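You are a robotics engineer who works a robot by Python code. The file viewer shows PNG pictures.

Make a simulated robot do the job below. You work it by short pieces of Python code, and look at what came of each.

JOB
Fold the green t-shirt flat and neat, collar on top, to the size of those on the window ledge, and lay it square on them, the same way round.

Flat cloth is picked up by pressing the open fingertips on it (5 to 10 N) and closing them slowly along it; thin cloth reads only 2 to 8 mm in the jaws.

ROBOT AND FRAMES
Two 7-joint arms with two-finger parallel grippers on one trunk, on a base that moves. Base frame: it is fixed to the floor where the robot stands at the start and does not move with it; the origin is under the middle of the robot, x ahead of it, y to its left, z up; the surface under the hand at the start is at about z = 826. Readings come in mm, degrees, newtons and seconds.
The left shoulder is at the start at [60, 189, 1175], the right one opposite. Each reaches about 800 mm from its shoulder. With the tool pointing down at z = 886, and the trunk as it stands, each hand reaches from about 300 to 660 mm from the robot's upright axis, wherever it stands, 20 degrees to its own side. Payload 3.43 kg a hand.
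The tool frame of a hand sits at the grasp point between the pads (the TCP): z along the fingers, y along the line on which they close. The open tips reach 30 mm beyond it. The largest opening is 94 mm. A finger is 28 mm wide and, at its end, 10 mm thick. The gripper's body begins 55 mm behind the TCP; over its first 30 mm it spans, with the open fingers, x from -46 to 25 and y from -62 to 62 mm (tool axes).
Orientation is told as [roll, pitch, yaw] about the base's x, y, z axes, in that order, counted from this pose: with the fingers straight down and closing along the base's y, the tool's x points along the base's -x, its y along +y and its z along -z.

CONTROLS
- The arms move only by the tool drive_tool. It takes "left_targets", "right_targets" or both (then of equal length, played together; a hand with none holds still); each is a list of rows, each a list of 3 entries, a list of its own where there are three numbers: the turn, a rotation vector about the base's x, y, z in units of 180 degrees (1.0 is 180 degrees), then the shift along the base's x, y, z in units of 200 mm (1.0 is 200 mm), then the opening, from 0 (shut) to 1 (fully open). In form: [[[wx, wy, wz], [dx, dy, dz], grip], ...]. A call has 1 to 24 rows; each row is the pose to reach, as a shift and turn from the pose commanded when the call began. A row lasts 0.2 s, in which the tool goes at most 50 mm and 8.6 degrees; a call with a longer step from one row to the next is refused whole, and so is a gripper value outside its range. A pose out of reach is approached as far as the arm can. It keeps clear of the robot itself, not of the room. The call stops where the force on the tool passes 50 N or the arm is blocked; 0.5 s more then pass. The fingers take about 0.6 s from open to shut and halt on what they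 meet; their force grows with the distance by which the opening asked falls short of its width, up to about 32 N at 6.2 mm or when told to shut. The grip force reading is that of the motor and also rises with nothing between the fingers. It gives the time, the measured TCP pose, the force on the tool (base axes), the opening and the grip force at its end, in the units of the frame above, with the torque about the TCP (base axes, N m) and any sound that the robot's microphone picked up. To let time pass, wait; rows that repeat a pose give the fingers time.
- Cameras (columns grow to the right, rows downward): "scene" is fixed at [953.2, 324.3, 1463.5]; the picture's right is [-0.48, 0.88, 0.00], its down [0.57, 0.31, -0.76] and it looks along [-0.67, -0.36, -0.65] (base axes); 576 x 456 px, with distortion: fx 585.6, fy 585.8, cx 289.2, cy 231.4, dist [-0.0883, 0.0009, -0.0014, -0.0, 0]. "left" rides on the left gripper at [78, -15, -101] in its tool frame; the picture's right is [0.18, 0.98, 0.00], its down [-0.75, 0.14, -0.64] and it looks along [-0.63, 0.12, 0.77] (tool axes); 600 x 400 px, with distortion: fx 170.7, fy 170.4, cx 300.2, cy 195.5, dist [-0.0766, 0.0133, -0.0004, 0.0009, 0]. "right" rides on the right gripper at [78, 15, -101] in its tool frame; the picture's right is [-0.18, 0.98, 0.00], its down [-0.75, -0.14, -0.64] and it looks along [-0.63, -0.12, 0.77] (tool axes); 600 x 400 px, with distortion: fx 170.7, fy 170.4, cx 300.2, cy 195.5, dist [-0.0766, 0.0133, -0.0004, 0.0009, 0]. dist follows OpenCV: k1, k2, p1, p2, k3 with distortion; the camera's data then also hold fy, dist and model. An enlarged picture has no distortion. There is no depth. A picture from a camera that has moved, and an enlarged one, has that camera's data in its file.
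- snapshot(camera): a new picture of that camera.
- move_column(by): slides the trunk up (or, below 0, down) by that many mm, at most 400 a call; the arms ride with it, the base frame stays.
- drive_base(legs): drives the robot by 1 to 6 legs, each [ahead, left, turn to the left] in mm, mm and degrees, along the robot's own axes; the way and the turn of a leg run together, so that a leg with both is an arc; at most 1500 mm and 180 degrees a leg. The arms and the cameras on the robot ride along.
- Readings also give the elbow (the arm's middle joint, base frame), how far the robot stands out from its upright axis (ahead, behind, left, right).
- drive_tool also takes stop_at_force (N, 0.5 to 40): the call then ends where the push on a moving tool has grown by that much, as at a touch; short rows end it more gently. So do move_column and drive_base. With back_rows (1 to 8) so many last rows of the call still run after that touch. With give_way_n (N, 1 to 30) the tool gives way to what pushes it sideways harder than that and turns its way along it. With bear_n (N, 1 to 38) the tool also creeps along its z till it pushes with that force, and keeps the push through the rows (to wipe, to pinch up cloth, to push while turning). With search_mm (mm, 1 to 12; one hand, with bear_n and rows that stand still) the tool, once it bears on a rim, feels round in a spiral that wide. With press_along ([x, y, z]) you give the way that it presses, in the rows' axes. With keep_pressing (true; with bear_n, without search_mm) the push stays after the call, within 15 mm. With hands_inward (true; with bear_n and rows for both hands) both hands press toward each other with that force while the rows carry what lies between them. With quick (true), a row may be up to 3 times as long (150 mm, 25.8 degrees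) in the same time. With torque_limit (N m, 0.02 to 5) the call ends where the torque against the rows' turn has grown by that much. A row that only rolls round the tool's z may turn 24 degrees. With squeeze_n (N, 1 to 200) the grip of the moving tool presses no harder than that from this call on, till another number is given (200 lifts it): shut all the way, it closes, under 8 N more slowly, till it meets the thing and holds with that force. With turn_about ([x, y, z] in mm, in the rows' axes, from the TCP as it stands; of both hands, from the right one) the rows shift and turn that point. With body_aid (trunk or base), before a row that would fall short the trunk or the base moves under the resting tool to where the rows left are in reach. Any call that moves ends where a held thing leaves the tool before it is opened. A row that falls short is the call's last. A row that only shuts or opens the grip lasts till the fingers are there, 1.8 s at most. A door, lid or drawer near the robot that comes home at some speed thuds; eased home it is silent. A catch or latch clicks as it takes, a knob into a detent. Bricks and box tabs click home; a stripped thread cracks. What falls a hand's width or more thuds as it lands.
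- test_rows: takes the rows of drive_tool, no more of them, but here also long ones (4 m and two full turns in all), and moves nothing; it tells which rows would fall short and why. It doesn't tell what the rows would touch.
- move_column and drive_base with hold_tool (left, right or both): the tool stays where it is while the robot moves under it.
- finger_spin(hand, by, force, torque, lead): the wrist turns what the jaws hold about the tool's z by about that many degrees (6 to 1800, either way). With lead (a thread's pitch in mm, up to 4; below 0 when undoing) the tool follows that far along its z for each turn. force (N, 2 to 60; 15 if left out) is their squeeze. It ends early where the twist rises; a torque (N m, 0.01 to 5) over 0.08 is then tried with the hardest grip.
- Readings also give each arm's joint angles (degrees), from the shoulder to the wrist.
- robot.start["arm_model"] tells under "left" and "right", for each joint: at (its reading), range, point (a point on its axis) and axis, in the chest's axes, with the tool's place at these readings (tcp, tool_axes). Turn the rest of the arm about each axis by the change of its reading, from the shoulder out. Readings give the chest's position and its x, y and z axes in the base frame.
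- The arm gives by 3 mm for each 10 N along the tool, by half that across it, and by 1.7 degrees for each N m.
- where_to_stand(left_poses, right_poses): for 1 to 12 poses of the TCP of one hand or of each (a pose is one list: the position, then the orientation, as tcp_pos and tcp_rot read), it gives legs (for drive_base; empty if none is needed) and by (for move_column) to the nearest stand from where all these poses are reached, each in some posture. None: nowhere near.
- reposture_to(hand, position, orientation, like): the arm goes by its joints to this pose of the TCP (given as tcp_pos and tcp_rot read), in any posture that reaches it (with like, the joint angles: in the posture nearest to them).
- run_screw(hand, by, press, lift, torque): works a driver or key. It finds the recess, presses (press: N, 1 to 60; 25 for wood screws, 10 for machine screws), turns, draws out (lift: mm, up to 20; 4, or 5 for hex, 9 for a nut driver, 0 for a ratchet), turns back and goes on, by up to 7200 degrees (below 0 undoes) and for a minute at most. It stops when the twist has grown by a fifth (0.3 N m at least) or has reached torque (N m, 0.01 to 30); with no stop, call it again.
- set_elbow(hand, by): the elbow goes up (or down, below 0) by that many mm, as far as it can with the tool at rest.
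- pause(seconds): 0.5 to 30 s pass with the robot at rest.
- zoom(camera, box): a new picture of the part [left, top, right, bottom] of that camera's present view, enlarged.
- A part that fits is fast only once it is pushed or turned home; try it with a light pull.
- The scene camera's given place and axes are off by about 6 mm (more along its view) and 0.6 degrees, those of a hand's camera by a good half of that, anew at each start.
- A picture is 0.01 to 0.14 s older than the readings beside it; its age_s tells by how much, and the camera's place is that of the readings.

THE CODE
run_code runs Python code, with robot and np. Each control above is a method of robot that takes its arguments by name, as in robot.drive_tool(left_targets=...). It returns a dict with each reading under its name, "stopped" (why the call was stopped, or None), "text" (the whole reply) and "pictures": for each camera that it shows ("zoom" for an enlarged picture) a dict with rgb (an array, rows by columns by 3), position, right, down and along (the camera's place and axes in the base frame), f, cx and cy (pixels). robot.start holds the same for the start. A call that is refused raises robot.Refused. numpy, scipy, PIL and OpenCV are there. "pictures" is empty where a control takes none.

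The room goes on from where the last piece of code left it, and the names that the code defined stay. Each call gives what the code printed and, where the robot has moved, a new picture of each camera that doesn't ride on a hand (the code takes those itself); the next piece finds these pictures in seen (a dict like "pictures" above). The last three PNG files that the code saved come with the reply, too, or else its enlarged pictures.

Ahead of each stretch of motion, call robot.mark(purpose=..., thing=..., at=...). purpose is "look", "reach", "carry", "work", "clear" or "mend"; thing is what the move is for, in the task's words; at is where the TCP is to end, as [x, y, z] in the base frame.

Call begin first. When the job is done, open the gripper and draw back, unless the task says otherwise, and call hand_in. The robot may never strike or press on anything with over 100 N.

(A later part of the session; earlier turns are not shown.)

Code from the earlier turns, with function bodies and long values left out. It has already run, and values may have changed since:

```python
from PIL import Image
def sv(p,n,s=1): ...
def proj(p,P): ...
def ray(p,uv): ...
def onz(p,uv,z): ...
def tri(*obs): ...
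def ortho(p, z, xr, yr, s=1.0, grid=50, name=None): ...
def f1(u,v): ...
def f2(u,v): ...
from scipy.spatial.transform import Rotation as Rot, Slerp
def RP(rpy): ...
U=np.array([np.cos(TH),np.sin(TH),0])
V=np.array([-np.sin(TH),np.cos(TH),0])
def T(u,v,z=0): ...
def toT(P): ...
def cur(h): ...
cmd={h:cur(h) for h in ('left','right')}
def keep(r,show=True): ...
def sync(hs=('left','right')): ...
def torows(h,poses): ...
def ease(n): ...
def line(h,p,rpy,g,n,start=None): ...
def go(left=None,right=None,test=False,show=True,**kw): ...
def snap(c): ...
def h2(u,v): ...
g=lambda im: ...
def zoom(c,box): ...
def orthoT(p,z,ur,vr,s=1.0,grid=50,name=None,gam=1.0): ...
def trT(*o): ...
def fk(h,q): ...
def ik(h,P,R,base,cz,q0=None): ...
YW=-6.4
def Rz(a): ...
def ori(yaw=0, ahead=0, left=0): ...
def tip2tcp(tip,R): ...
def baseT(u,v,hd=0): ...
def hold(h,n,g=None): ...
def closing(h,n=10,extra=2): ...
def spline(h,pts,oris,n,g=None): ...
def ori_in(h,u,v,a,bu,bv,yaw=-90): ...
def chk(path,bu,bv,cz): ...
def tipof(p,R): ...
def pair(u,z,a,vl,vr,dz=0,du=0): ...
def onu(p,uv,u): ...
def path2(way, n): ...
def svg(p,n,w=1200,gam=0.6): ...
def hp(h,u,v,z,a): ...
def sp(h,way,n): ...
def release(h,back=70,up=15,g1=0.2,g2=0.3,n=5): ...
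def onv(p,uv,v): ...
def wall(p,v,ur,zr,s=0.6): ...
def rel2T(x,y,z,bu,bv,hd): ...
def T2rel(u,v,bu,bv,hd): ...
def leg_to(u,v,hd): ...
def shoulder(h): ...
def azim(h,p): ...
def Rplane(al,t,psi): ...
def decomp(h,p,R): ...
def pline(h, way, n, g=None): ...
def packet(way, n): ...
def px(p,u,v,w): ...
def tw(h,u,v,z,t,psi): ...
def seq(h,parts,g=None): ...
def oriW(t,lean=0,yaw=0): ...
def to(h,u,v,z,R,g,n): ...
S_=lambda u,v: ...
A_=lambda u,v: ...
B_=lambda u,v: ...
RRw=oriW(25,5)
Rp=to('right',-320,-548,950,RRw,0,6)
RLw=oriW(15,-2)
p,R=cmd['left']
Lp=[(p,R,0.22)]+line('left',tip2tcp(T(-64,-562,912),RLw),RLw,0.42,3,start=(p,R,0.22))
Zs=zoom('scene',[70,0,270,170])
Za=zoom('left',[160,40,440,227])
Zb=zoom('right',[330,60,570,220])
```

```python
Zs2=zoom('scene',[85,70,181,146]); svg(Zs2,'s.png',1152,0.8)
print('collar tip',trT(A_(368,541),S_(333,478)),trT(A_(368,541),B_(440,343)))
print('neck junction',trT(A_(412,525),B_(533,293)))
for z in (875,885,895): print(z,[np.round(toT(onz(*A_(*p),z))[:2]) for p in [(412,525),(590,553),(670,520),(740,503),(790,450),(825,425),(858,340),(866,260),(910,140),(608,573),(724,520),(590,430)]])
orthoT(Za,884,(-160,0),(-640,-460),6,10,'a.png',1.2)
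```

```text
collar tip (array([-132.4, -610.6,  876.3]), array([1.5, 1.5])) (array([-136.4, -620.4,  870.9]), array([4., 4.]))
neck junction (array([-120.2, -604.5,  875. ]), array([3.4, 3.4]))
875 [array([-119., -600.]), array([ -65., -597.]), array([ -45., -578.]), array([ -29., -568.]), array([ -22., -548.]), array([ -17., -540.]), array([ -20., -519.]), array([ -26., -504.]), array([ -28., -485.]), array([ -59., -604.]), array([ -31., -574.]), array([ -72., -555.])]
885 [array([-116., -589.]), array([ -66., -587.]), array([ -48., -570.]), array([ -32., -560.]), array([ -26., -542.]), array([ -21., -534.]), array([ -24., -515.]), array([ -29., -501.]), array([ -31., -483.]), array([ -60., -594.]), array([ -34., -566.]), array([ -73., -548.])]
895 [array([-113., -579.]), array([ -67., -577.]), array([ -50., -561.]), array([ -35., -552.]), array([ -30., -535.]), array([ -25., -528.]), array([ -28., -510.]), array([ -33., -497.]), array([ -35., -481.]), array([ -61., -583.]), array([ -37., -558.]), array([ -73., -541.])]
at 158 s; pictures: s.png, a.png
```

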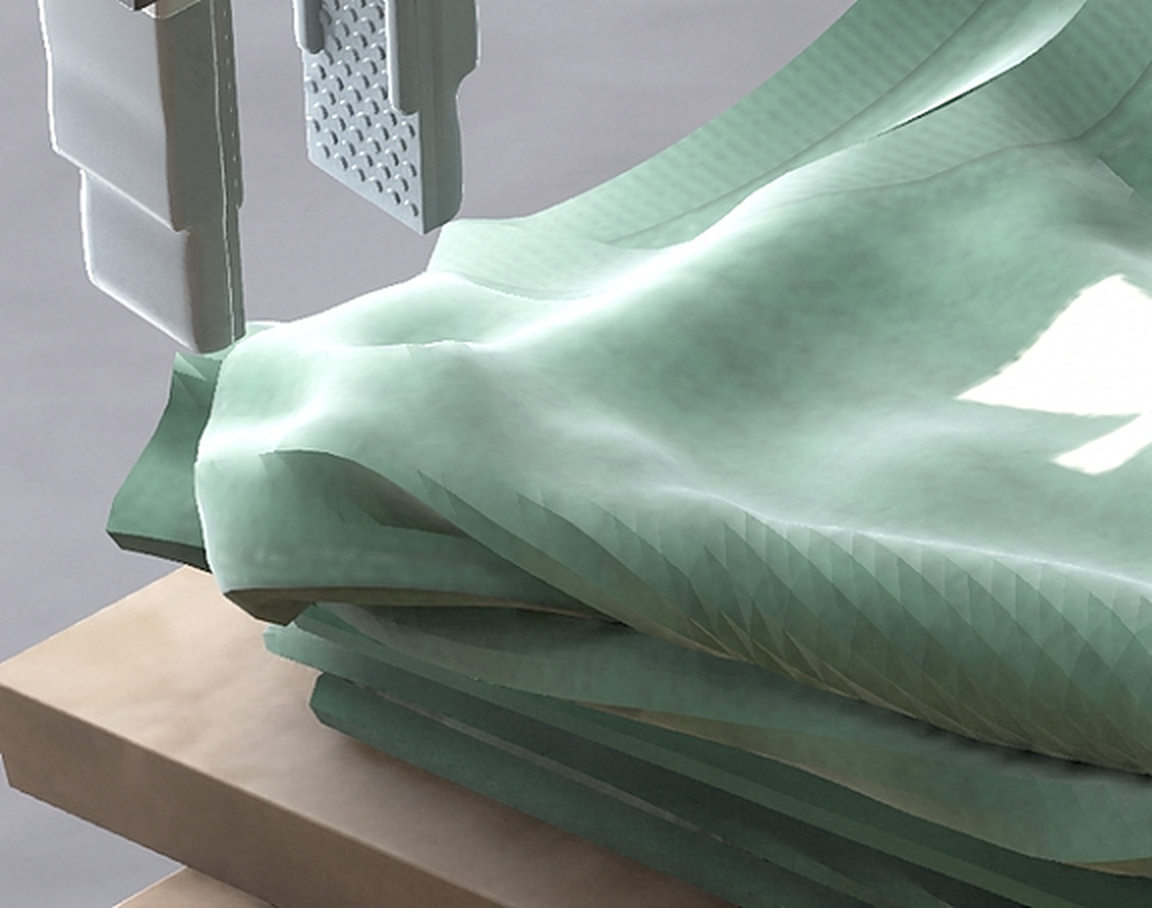

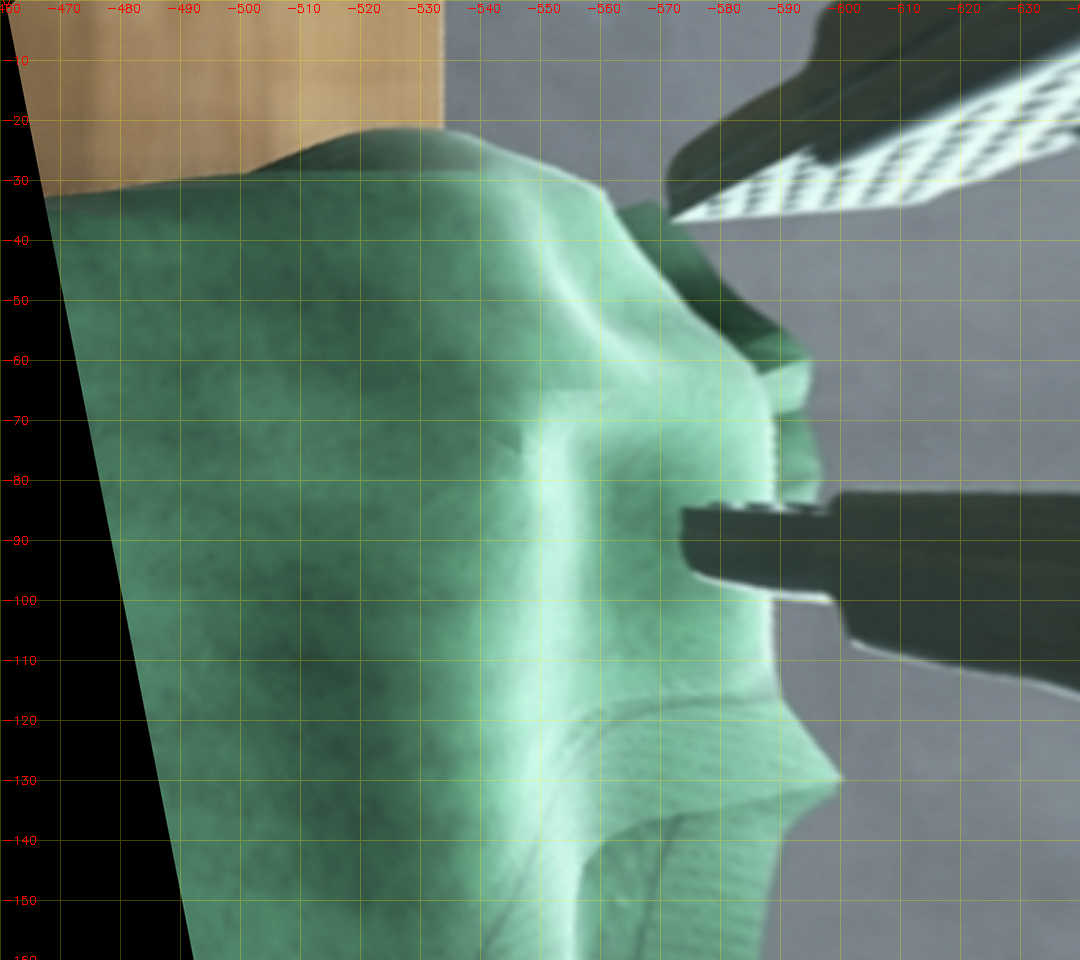

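```python
S2=lambda u,v:(Zs2,px(Zs2,u,v,1152))
print('finger in',trT(A_(530,502),S2(424,233)),'finger out',trT(A_(709,532),S2(243,335)))
print('crest',trT(A_(583,422),S2(470,343)),trT(A_(612,460),S2(405,345)))
print('edge hump',trT(A_(600,552),S2(245,335)),'corner',trT(A_(740,503),S2(197,462)),'hem corner',trT(A_(724,510),S2(108,532)),'hem hump',trT(A_(608,573),S2(176,355)))
print('ear low',trT(A_(826,424),S2(222,592)))
```

```text
finger in (array([ -81.8, -551.4,  911.8]), array([2.1, 2.1])) finger out (array([ -41.9, -553.6,  908.1]), array([2.4, 2.4]))
crest (array([ -74.3, -536.9,  899.1]), array([0.6, 0.6])) (array([ -66.6, -544.6,  899.5]), array([0.8, 0.8]))
edge hump (array([ -63.2, -583.1,  890.5]), array([2., 2.])) corner (array([ -31.4, -560.5,  886.7]), array([1.9, 1.9])) hem corner (array([ -27.3, -582.6,  866.5]), array([3.9, 3.9])) hem hump (array([ -58.7, -598. ,  883.7]), array([2.2, 2.2]))
ear low (array([ -16.3, -541. ,  875.1]), array([1.4, 1.4]))
at 158 s; pictures: none, as the robot has not moved
```

```python
r=go(left=to('left',-70,-552,887,RLw,0.42,3))
svg(zoom('left',[200,80,400,213]),'l0.png',1100,1.1)
r=go(left=closing('left',4,0))
svg(zoom('left',[200,80,400,213]),'l.png',1100,1.1)
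svg(zoom('scene',[85,60,195,146]),'s.png',1152,0.8)
```

```text
t 158.6 stopped: None base [110.5, 109.0, -95.9] chest z 1311.5
  left [171.0, -499.0, 916.3] [-2.2, -15.0, -95.7] F [0.0, 1.0, 0.5] open 39.4 gf 0.0
  right [-80.3, -462.4, 976.6] [5.5, -24.9, -98.8] F [0.2, 0.1, 0.2] open 3.1 gf 31.8
  >> ["left joints allow a turn about the tool's z of: [180.0, -160.0]", 'stops so far: 1']
t 160.7 stopped: None base [110.5, 109.0, -95.9] chest z 1311.5
  left [171.1, -498.6, 916.0] [-2.0, -14.9, -95.8] F [-0.2, 0.6, 0.8] open 3.7 gf 31.9
  right [-80.3, -462.3, 976.6] [5.5, -24.9, -98.8] F [0.4, -0.1, 0.0] open 3.1 gf 32.0
  >> ["left joints allow a turn about the tool's z of: [180.0, -160.0]", 'stops so far: 1']
at 161 s; pictures: scene, l0.png, l.png, s.png
```

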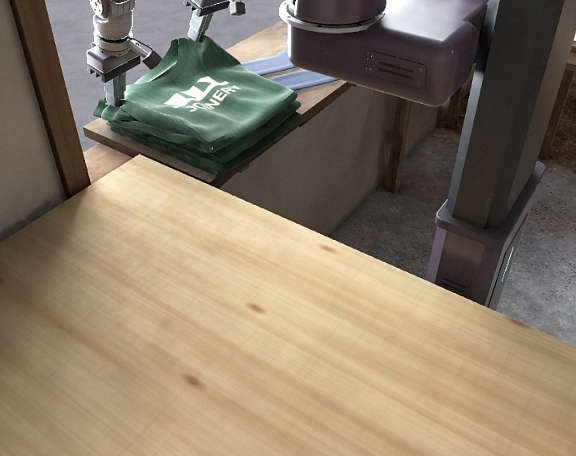

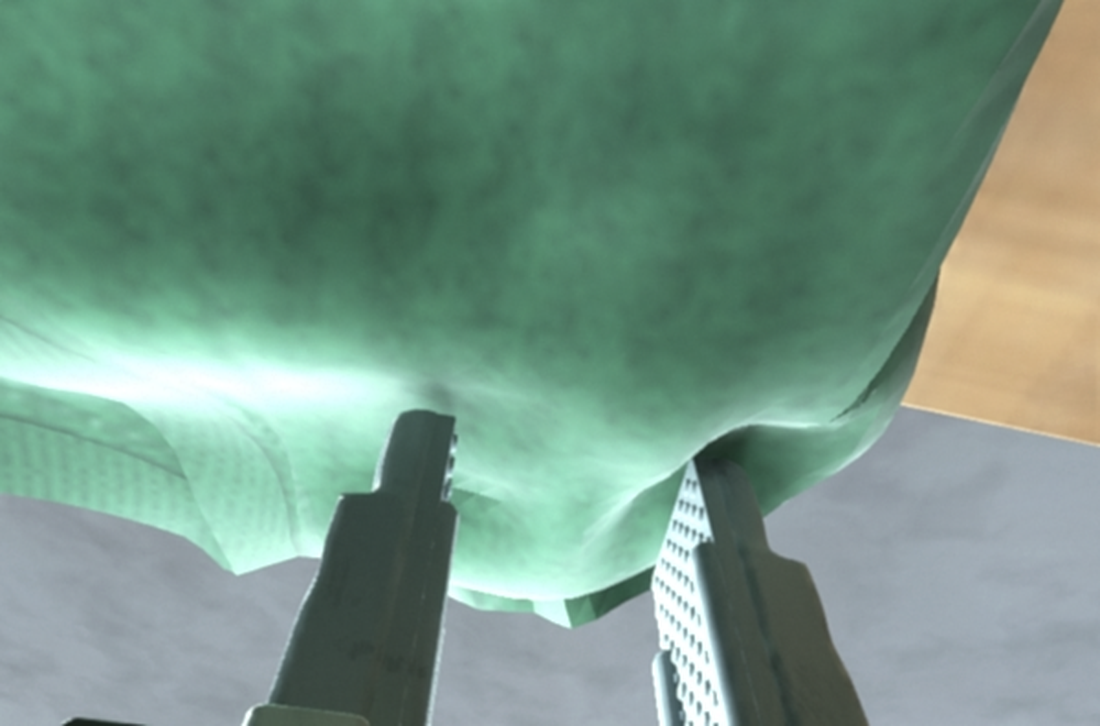

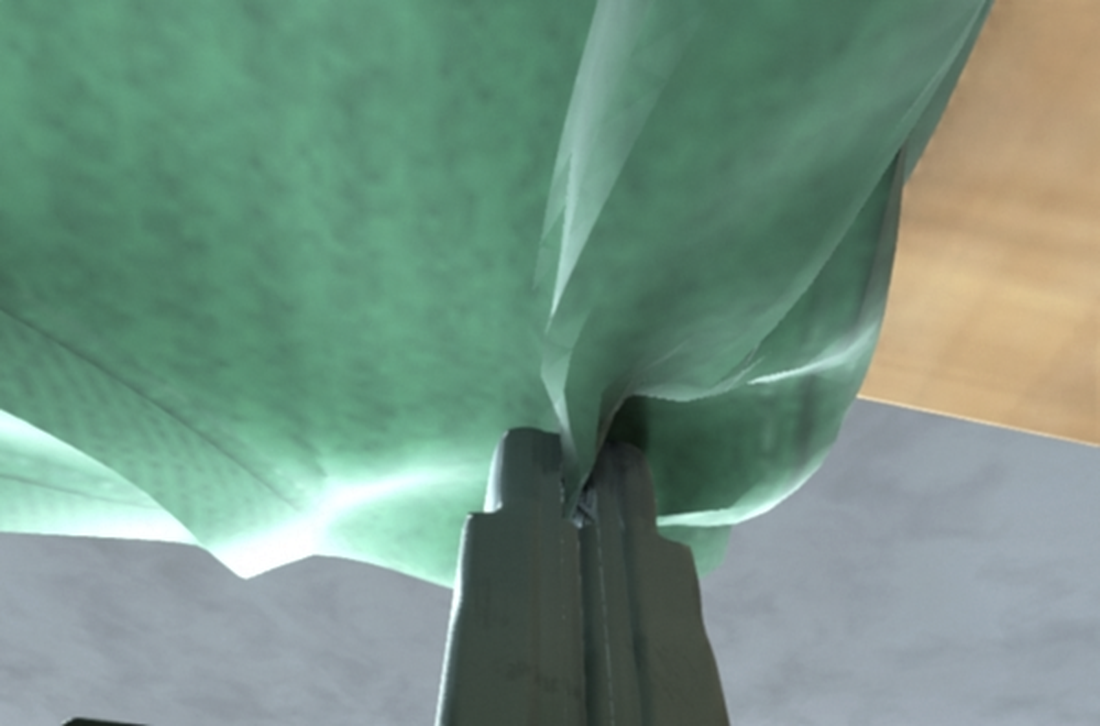

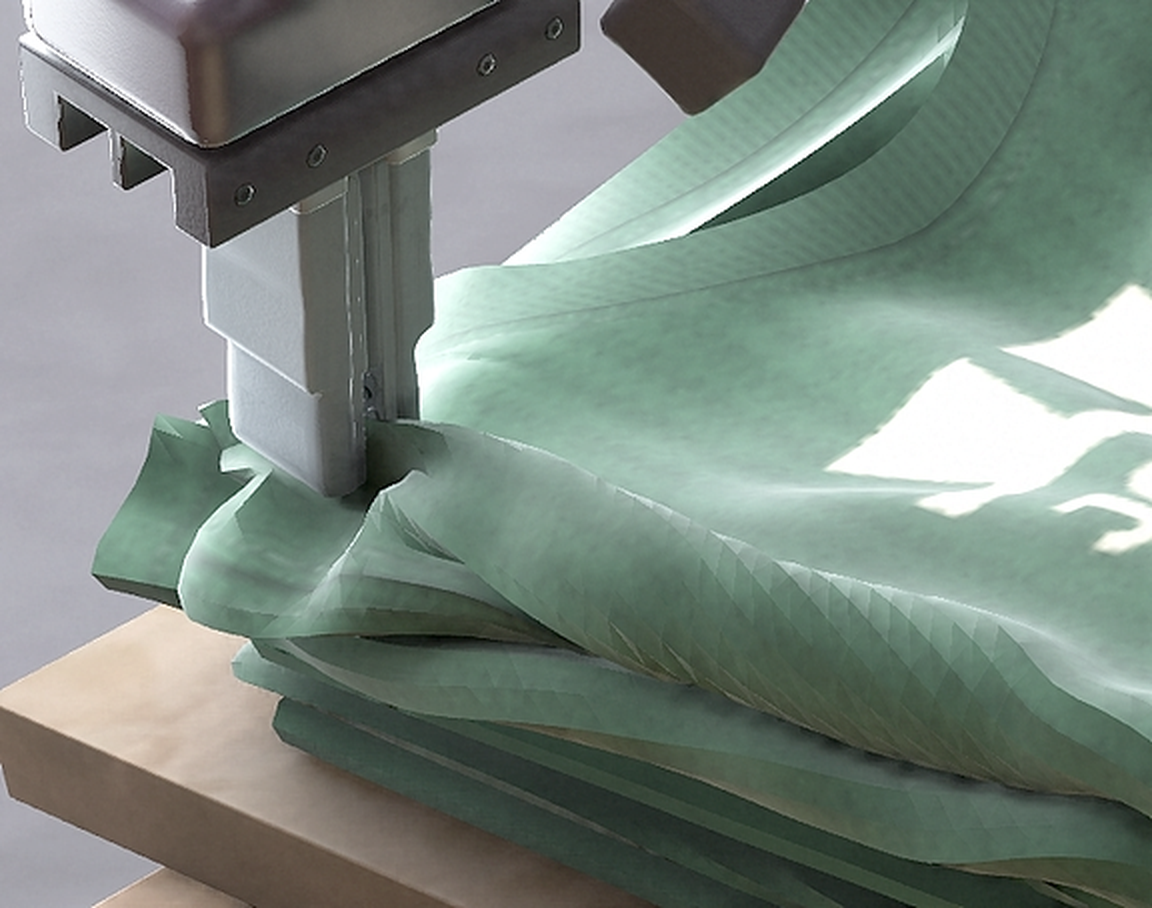

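```python
def wp(h,u,v,z,t,lean=0):
    tip=T(u,v,z); R=Rplane(azim(h,tip),t,YW-90)
    R=Rot.from_rotvec(np.radians(lean)*(-V))*R   # lean>0: fingers toward +u
    return tip2tcp(tip,R),R
def spw(h,way,n):
    ps=[wp(h,*w) for w in way]; return spline(h,[p[0] for p in ps],[p[1] for p in ps],n)
Lp=spw('left',[(-85,-520,950,22),(-118,-462,1015,30)],9)
Rp=spw('right',[(-305,-520,985,26),(-278,-482,1022,30)],9)
r=go(Lp,Rp,test=True)
if 'every row' in r['text']:
    r=go(Lp,Rp); print(r['left_joint angles'],r['right_joint angles'])
    Zs=zoom('scene',[70,0,290,180])
    Za=snap('left'); Zb=snap('right')
    svg(Za,'l.png',1200,0.8);svg(Zb,'r.png',1200,0.8); svg(Zs,'s.png',1152,0.7)
```

```text
every row is in reach
t 163.4 stopped: None base [110.5, 109.0, -95.9] chest z 1311.3
  left [136.6, -397.5, 1041.3] [-7.5, -28.9, -94.3] F [0.0, 0.6, 0.2] open 3.7 gf 31.6
  right [-32.0, -398.9, 1047.5] [7.0, -28.9, -98.2] F [-0.2, 0.1, 0.4] open 3.1 gf 32.1
  >> ["left joints allow a turn about the tool's z of: [180.0, -160.0]", "right joints allow a turn about the tool's z of: [320.0, -340.0]", 'stops so far: 1']
[-14.3, 41.1, 20.2, 106.4, 1.0, -17.5, 12.8] [-12.3, 15.7, 68.9, 65.9, 40.6, -0.3, -27.8]
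at 163 s; pictures: scene, l.png, r.png, s.png
```

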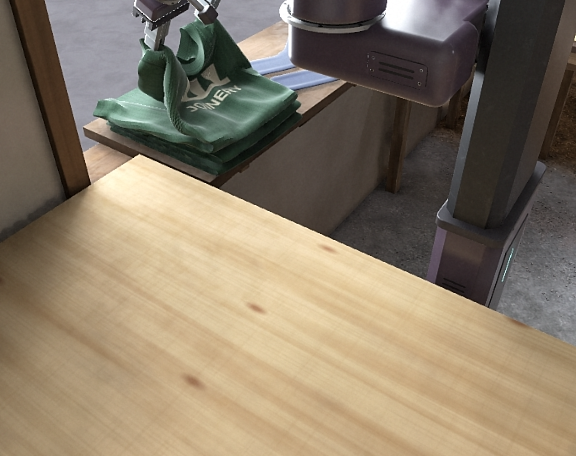

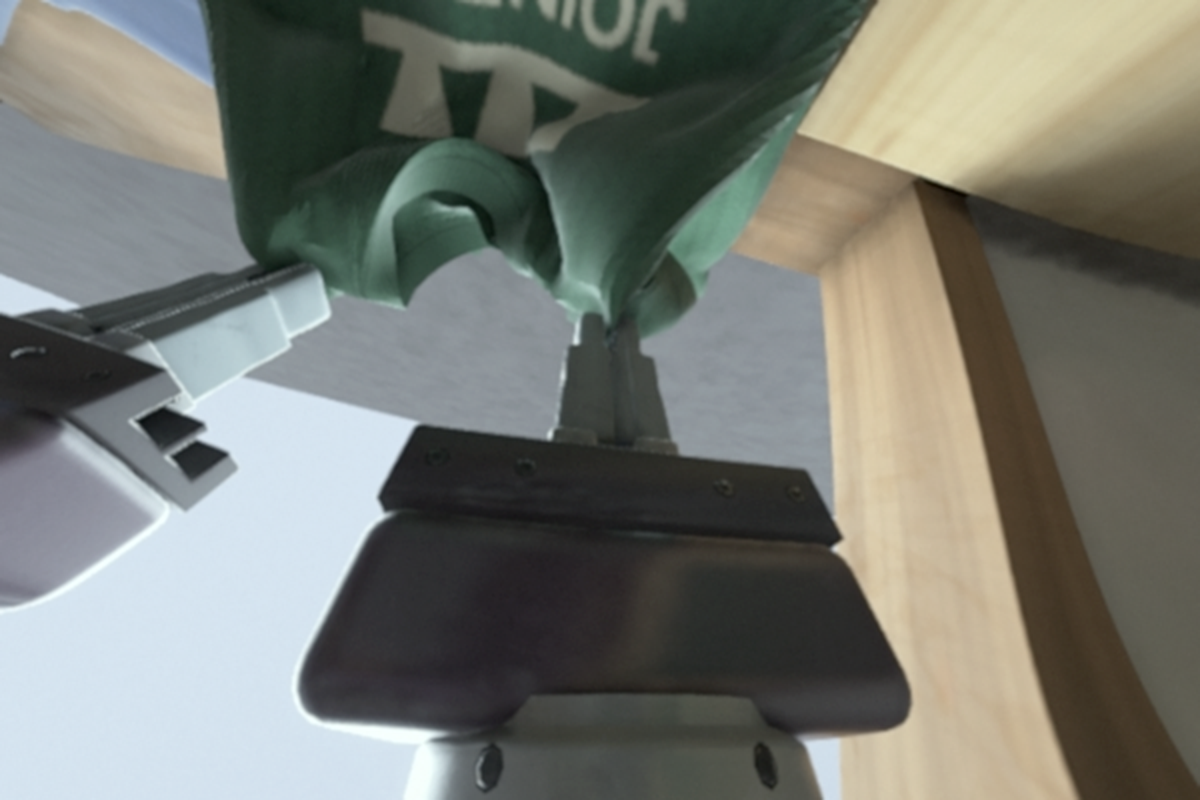

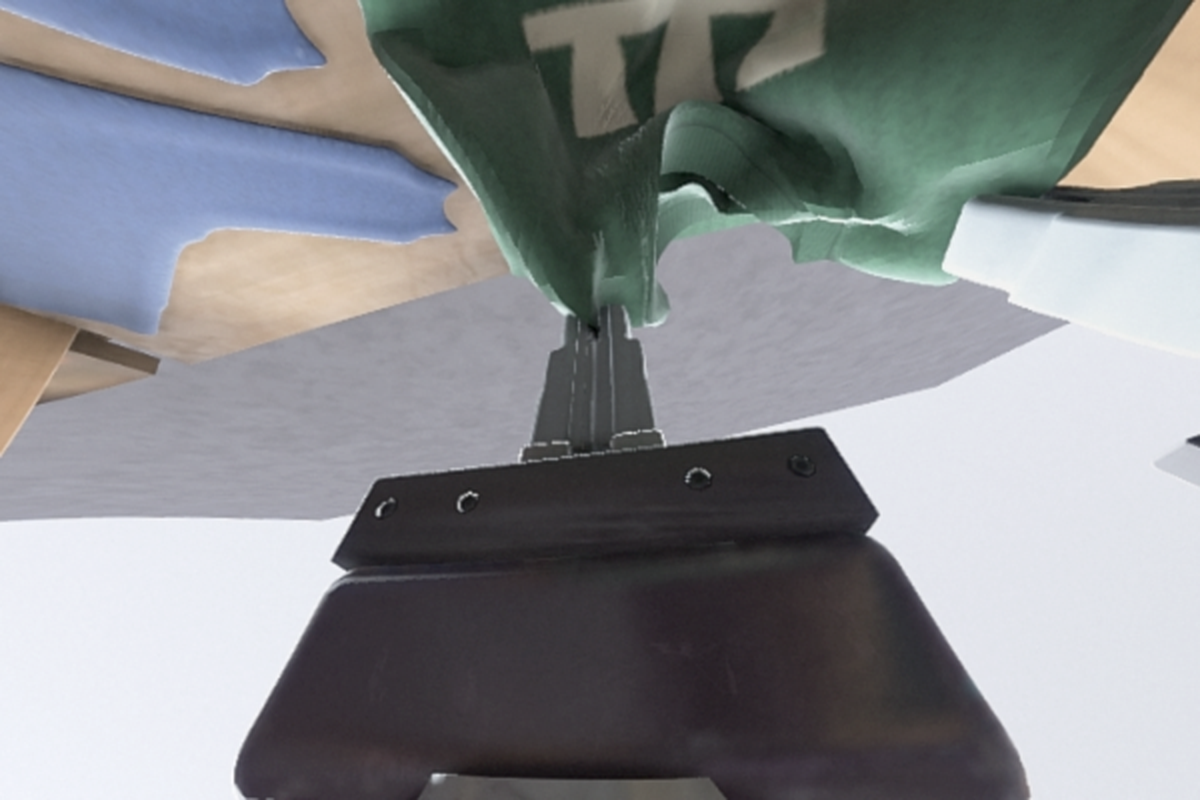

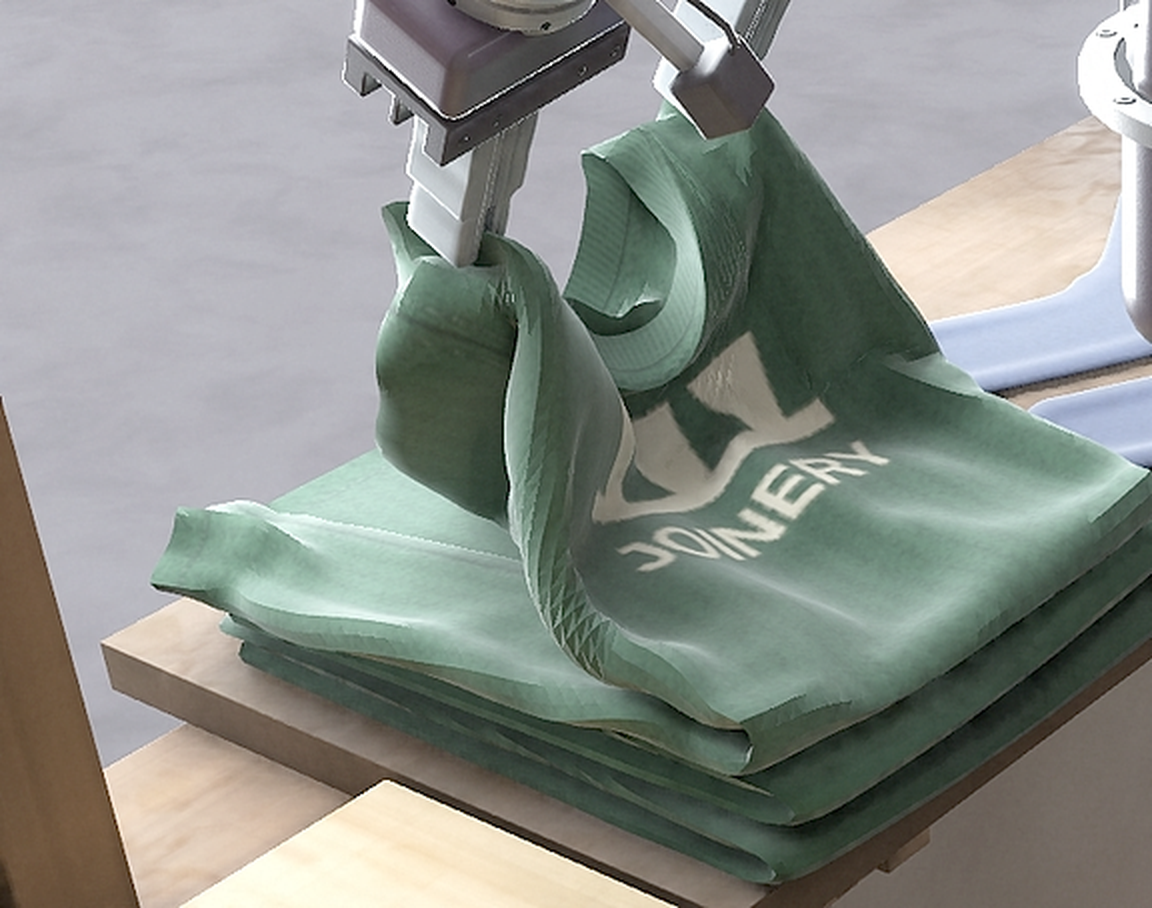

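```python
Lp=spw('left',[(-143,-495,968,22,-8),(-112,-531,922,18,-10),(-76,-554,893,16,-14)],14)
Rp=spw('right',[(-256,-517,974,22,8),(-288,-554,925,18,10),(-322,-578,893,16,14)],14)
r=go(Lp,Rp,test=True)
if 'every row' in r['text']:
    r=go(Lp,Rp); print(r['left_joint angles'],r['right_joint angles'])
    Zs=zoom('scene',[70,20,290,190])
    Za=snap('left'); Zb=snap('right')
    svg(Za,'l.png',1200,1.0);svg(Zb,'r.png',1200,1.0); svg(Zs,'s.png',1152,0.8)
```

```text
every row is in reach
t 167.8 stopped: None base [110.5, 109.0, -95.9] chest z 1307.2
  left [171.7, -500.6, 920.9] [-16.5, -15.4, -92.0] F [-0.1, 1.0, 1.0] open 3.6 gf 31.7
  right [-91.1, -496.0, 920.8] [16.3, -15.2, -100.6] F [0.2, 0.4, 0.4] open 3.1 gf 32.0
  >> ["left joints allow a turn about the tool's z of: [310.0, -30.0]", "right joints allow a turn about the tool's z of: [200.0, -160.0]", 'stops so far: 1']
[-1.3, 85.7, -12.4, 77.6, -127.7, -19.3, 134.4] [0.4, 71.3, 30.3, 37.0, 32.7, 28.9, -24.9]
at 168 s; pictures: scene, l.png, r.png, s.png
```

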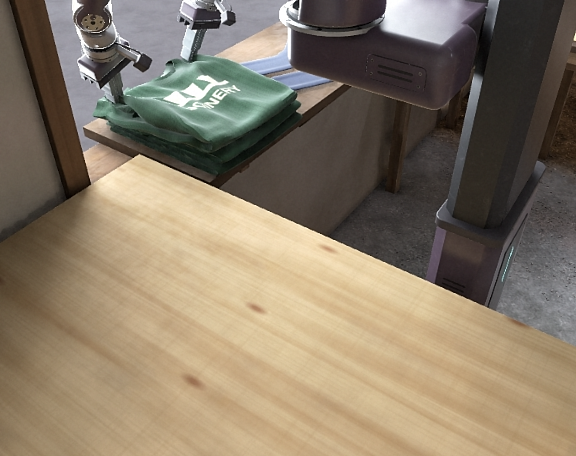

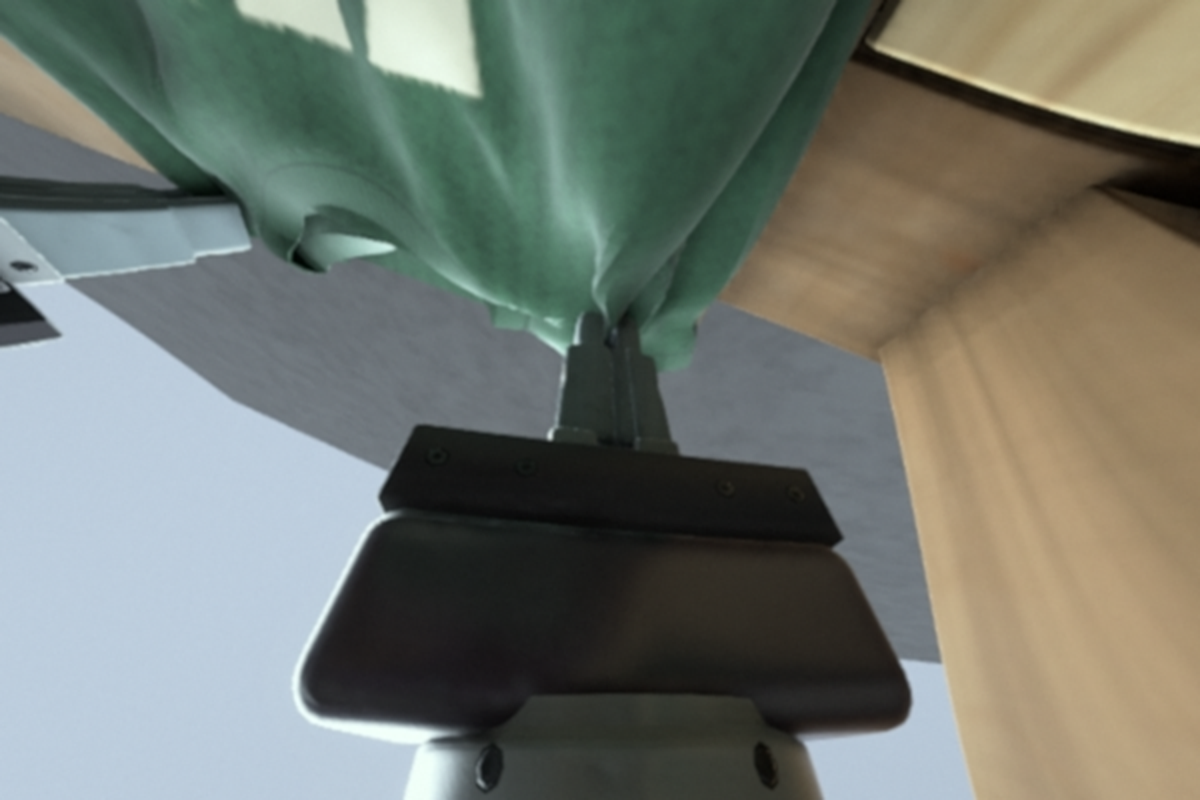

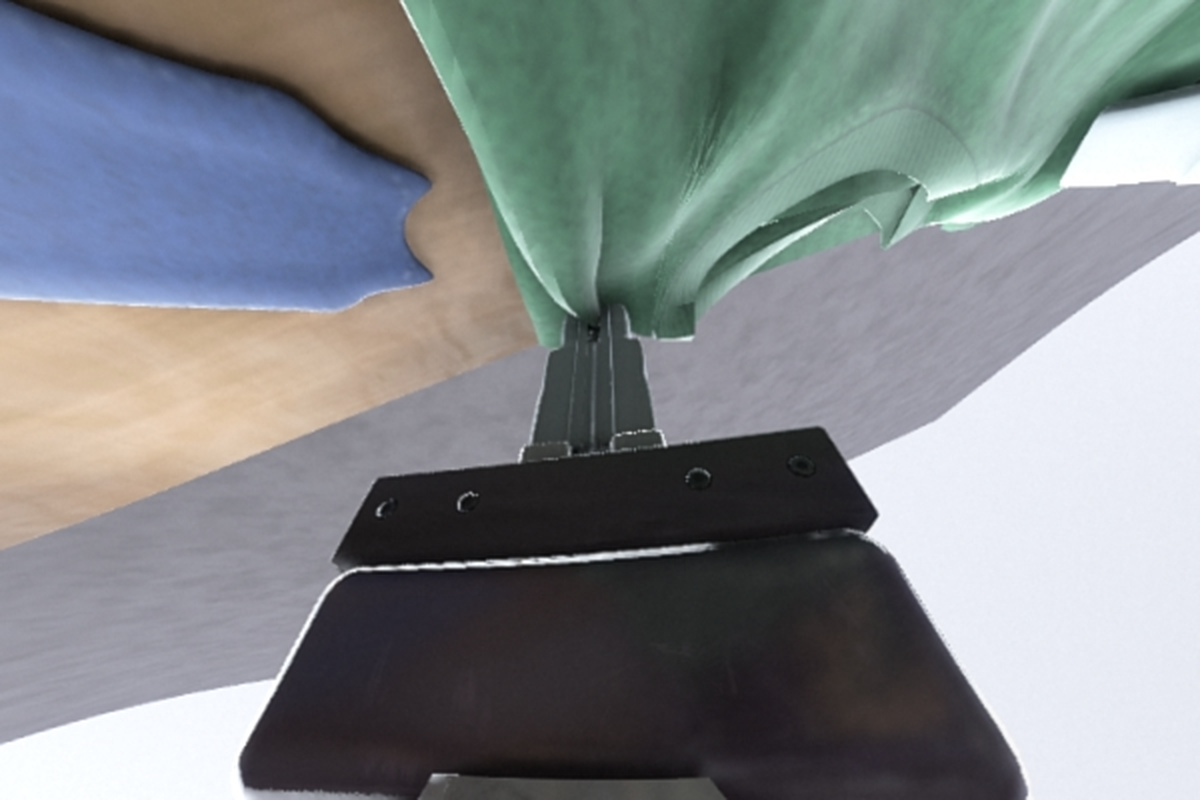

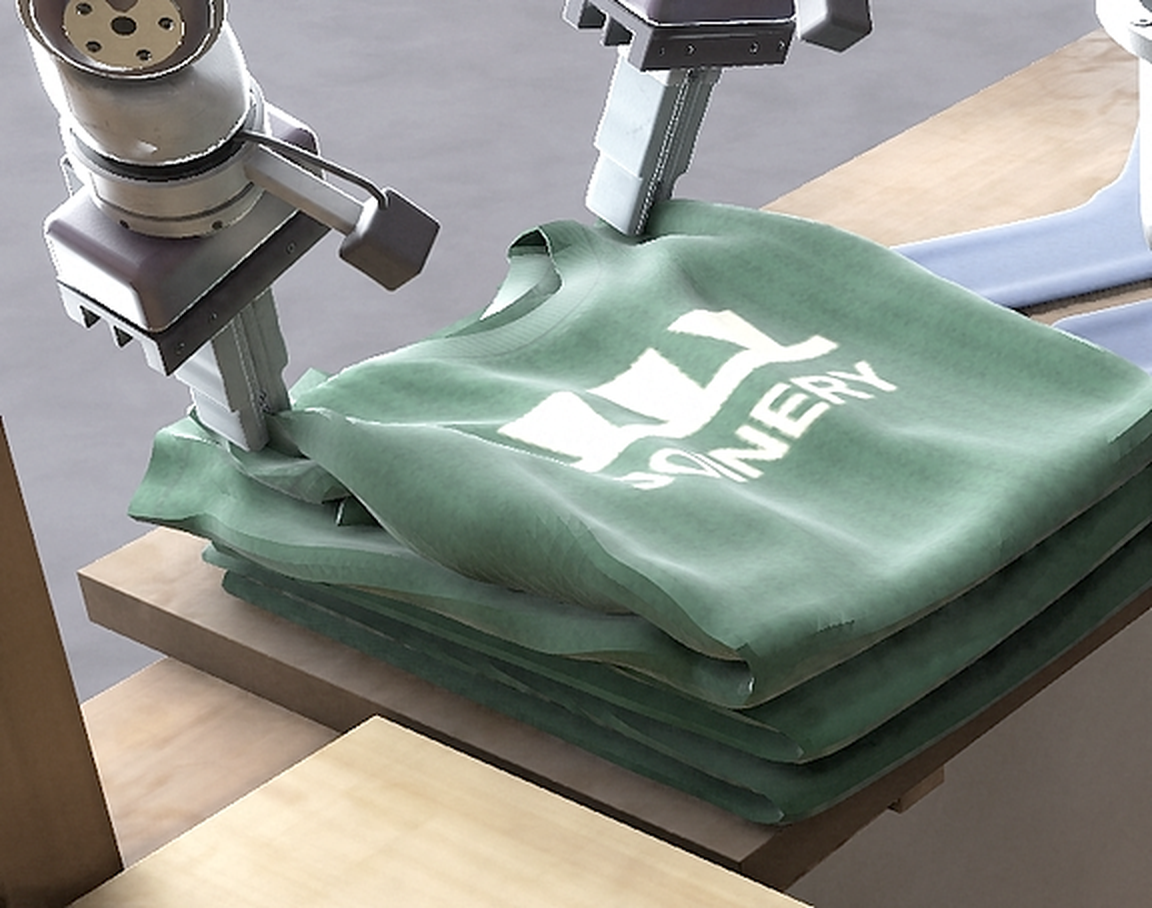

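```python
Lp=spw('left',[(-56,-568,894,16,-18)],4)
Rp=spw('right',[(-332,-588,893,16,18)],4)
r=go(Lp,Rp,test=True)
if 'every row' in r['text']:
    r=go(Lp,Rp); print(r['left_joint angles'],r['right_joint angles'])
    Zs=zoom('scene',[70,20,290,190])
    Za=snap('left'); Zb=snap('right')
    svg(Za,'l.png',1200,1.0);svg(Zb,'r.png',1200,1.0); svg(Zs,'s.png',1152,0.8)
```

```text
every row is in reach
t 169.0 stopped: None base [110.5, 109.0, -95.9] chest z 1307.2
  left [191.8, -516.8, 920.7] [-20.2, -15.0, -91.2] F [-1.3, 0.9, 0.8] open 3.7 gf 31.9
  right [-104.1, -505.1, 920.5] [20.3, -14.9, -101.6] F [1.5, 0.2, 0.1] open 3.1 gf 32.0
  >> ["left joints allow a turn about the tool's z of: [310.0, -30.0]", "right joints allow a turn about the tool's z of: [200.0, -150.0]", 'stops so far: 1']
[2.6, 88.8, -13.3, 71.7, -129.2, -25.7, 134.3] [3.1, 75.6, 27.7, 32.3, 36.8, 34.1, -28.9]
at 169 s; pictures: scene, l.png, r.png, s.png
```

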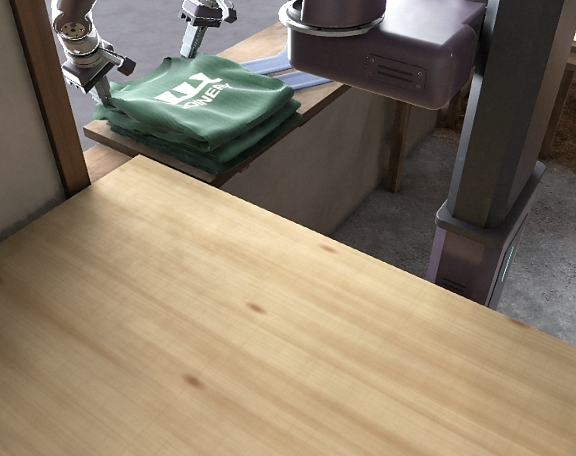

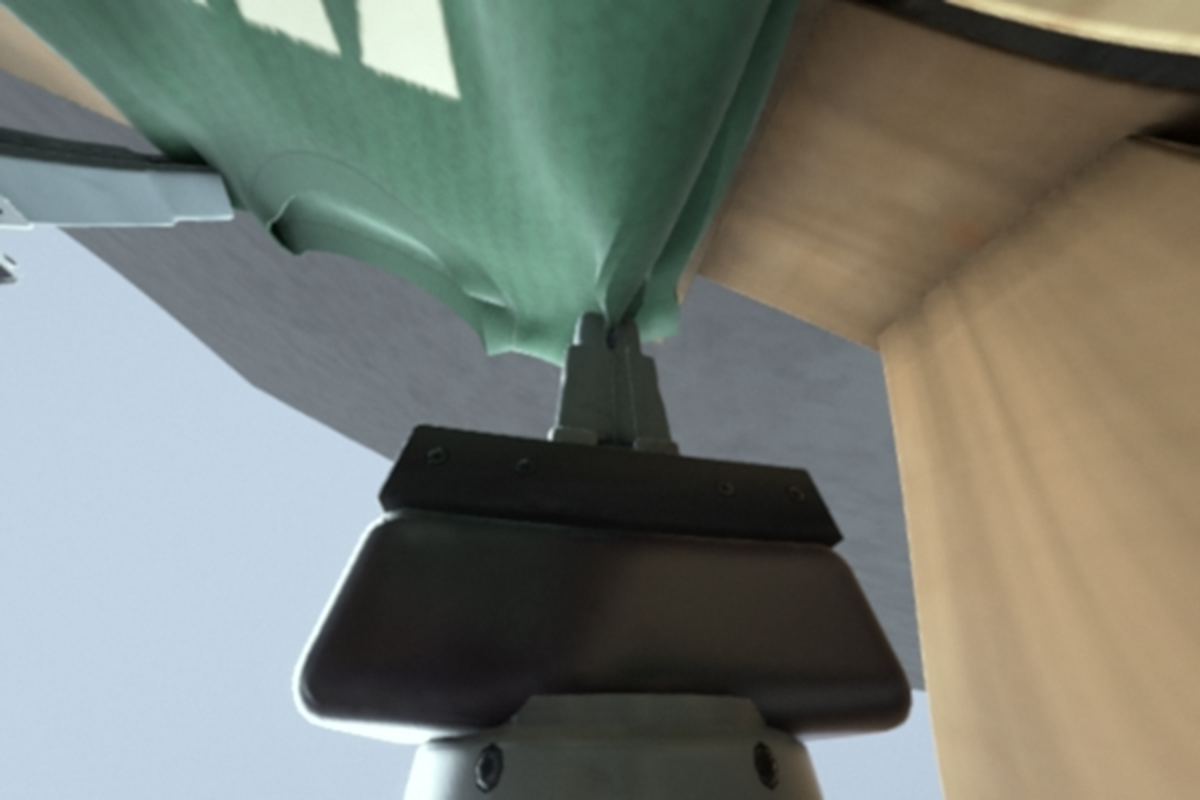

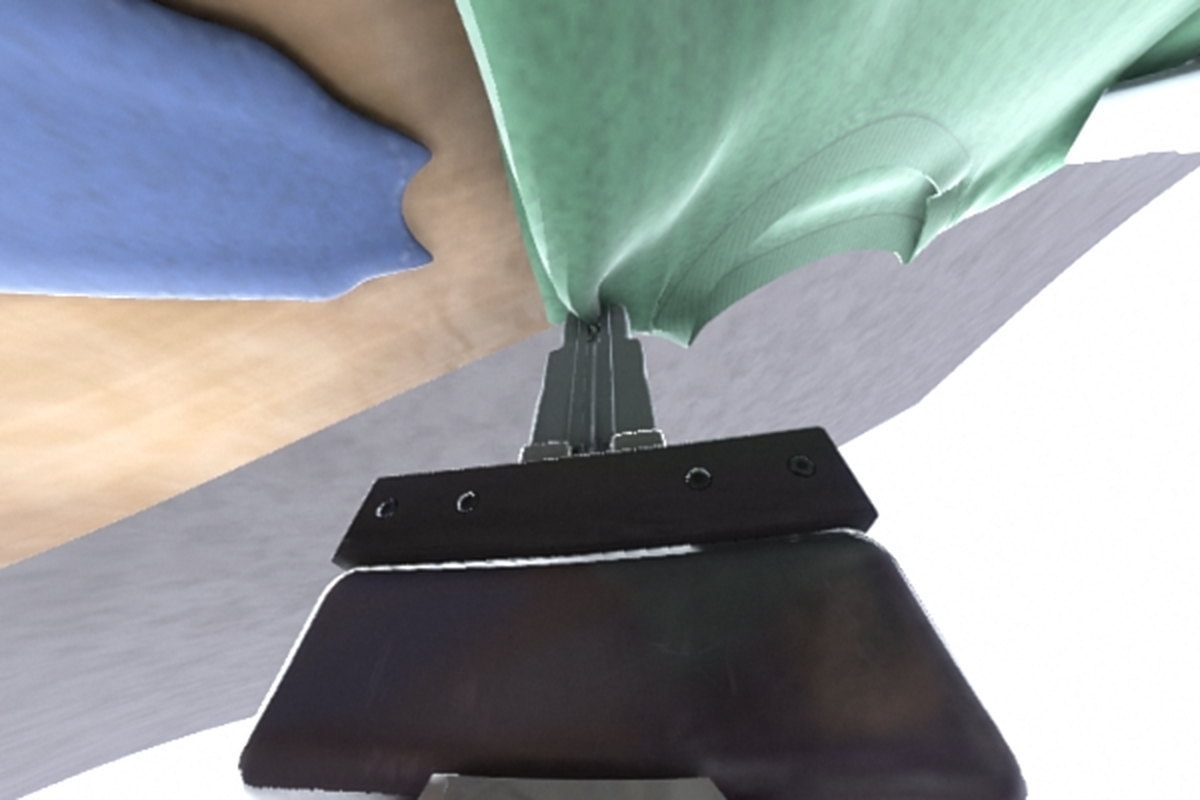

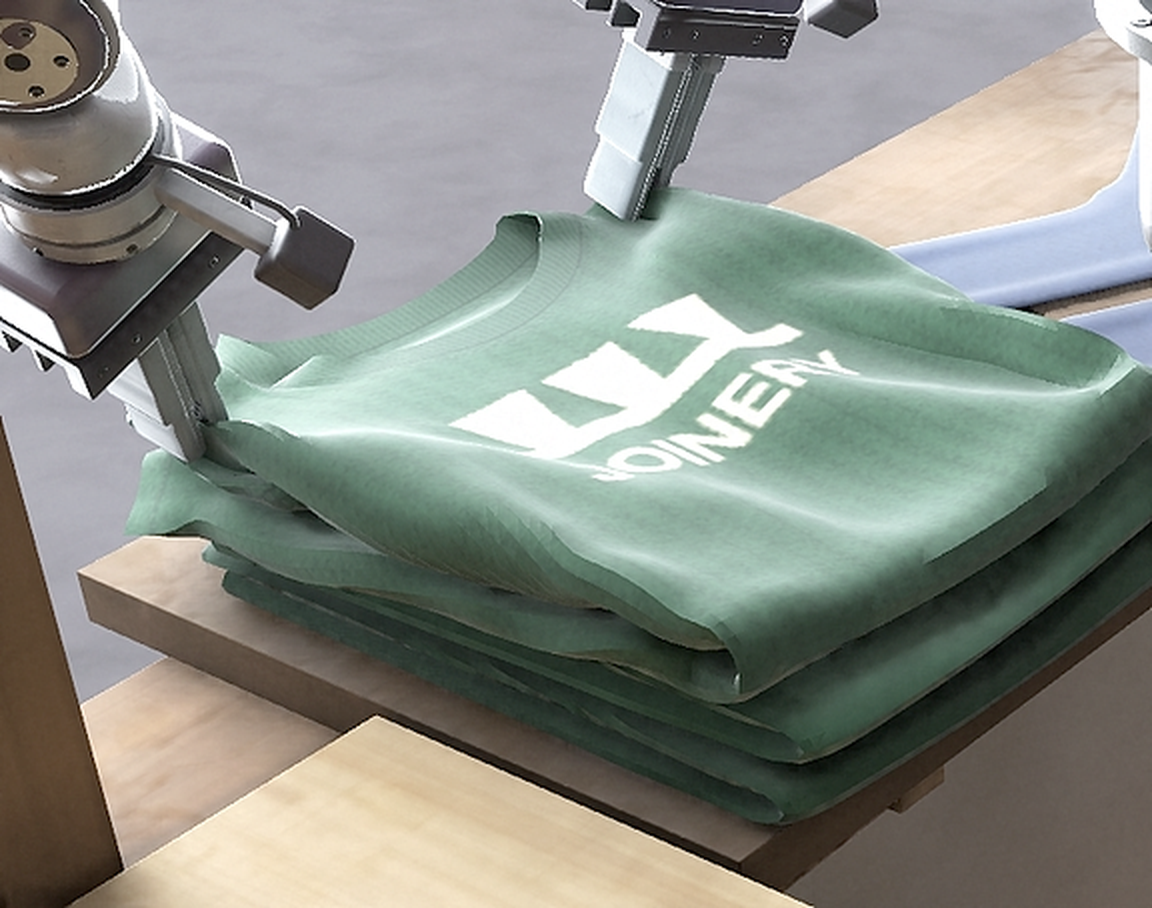

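```python
Lp=spw('left',[(-66,-558,889,16,-18)],3); Rp=spw('right',[(-327,-579,887,16,18)],3)
r=go(Lp,Rp,show=False)
pl,Rl=cmd['left']; pr,Rr=cmd['right']
Lp=[(pl,Rl,0.2)]+line('left',pl+[0,0,45]+8*U,Rl,0.25,3,start=(pl,Rl,0.2))
Rp=[(pr,Rr,0.2)]+line('right',pr+[0,0,45]-8*U,Rr,0.25,3,start=(pr,Rr,0.2))
a=wp('left',-70,-470,1040,12,-12); b=wp('right',-330,-470,1045,12,0)
Lp+=line('left',a[0],a[1],0.5,7,start=Lp[-1]); Rp+=line('right',b[0],b[1],0.5,7,start=Rp[-1])
r=go(Lp,Rp,test=True)
if 'every row' in r['text']:
    robot.mark(purpose='clear',thing='folded green t-shirt',at=[float(x) for x in a[0]])
    r=go(Lp,Rp); print(r['left_joint angles'],r['right_joint angles'])
    Zs=zoom('scene',[70,30,320,200])
    L9=snap('left'); R9=snap('right')
    svg(Zs,'s.png',1152,0.9)
    Image.fromarray(np.hstack([orthoT(p,878,(-420,20),(-680,-360),1.9,20,None,1.0) for p in (L9,R9)])).save('a.png')
    orthoT(Zs,878,(-420,20),(-700,-220),2.2,20,'b.png')
```

```text
every row is in reach
t 181.8 stopped: None base [110.5, 109.0, -95.9] chest z 1307.1
  left [185.4, -419.2, 1069.1] [-13.5, -11.6, -93.8] F [-0.1, 0.4, 0.9] open 47.9 gf 0.1
  right [-80.0, -389.9, 1074.6] [1.5, -11.7, -96.8] F [0.1, 0.0, 0.1] open 48.1 gf 0.0
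  >> ["left joints allow a turn about the tool's z of: [310.0, -30.0]", "right joints allow a turn about the tool's z of: [160.0, -180.0]", 'stops so far: 1']
[-1.9, 53.5, -9.5, 109.5, -137.0, -18.7, 142.5] [-6.4, 26.9, 40.4, 77.9, -0.1, 23.0, 7.2]
at 182 s; pictures: scene, s.png, a.png, b.png
```

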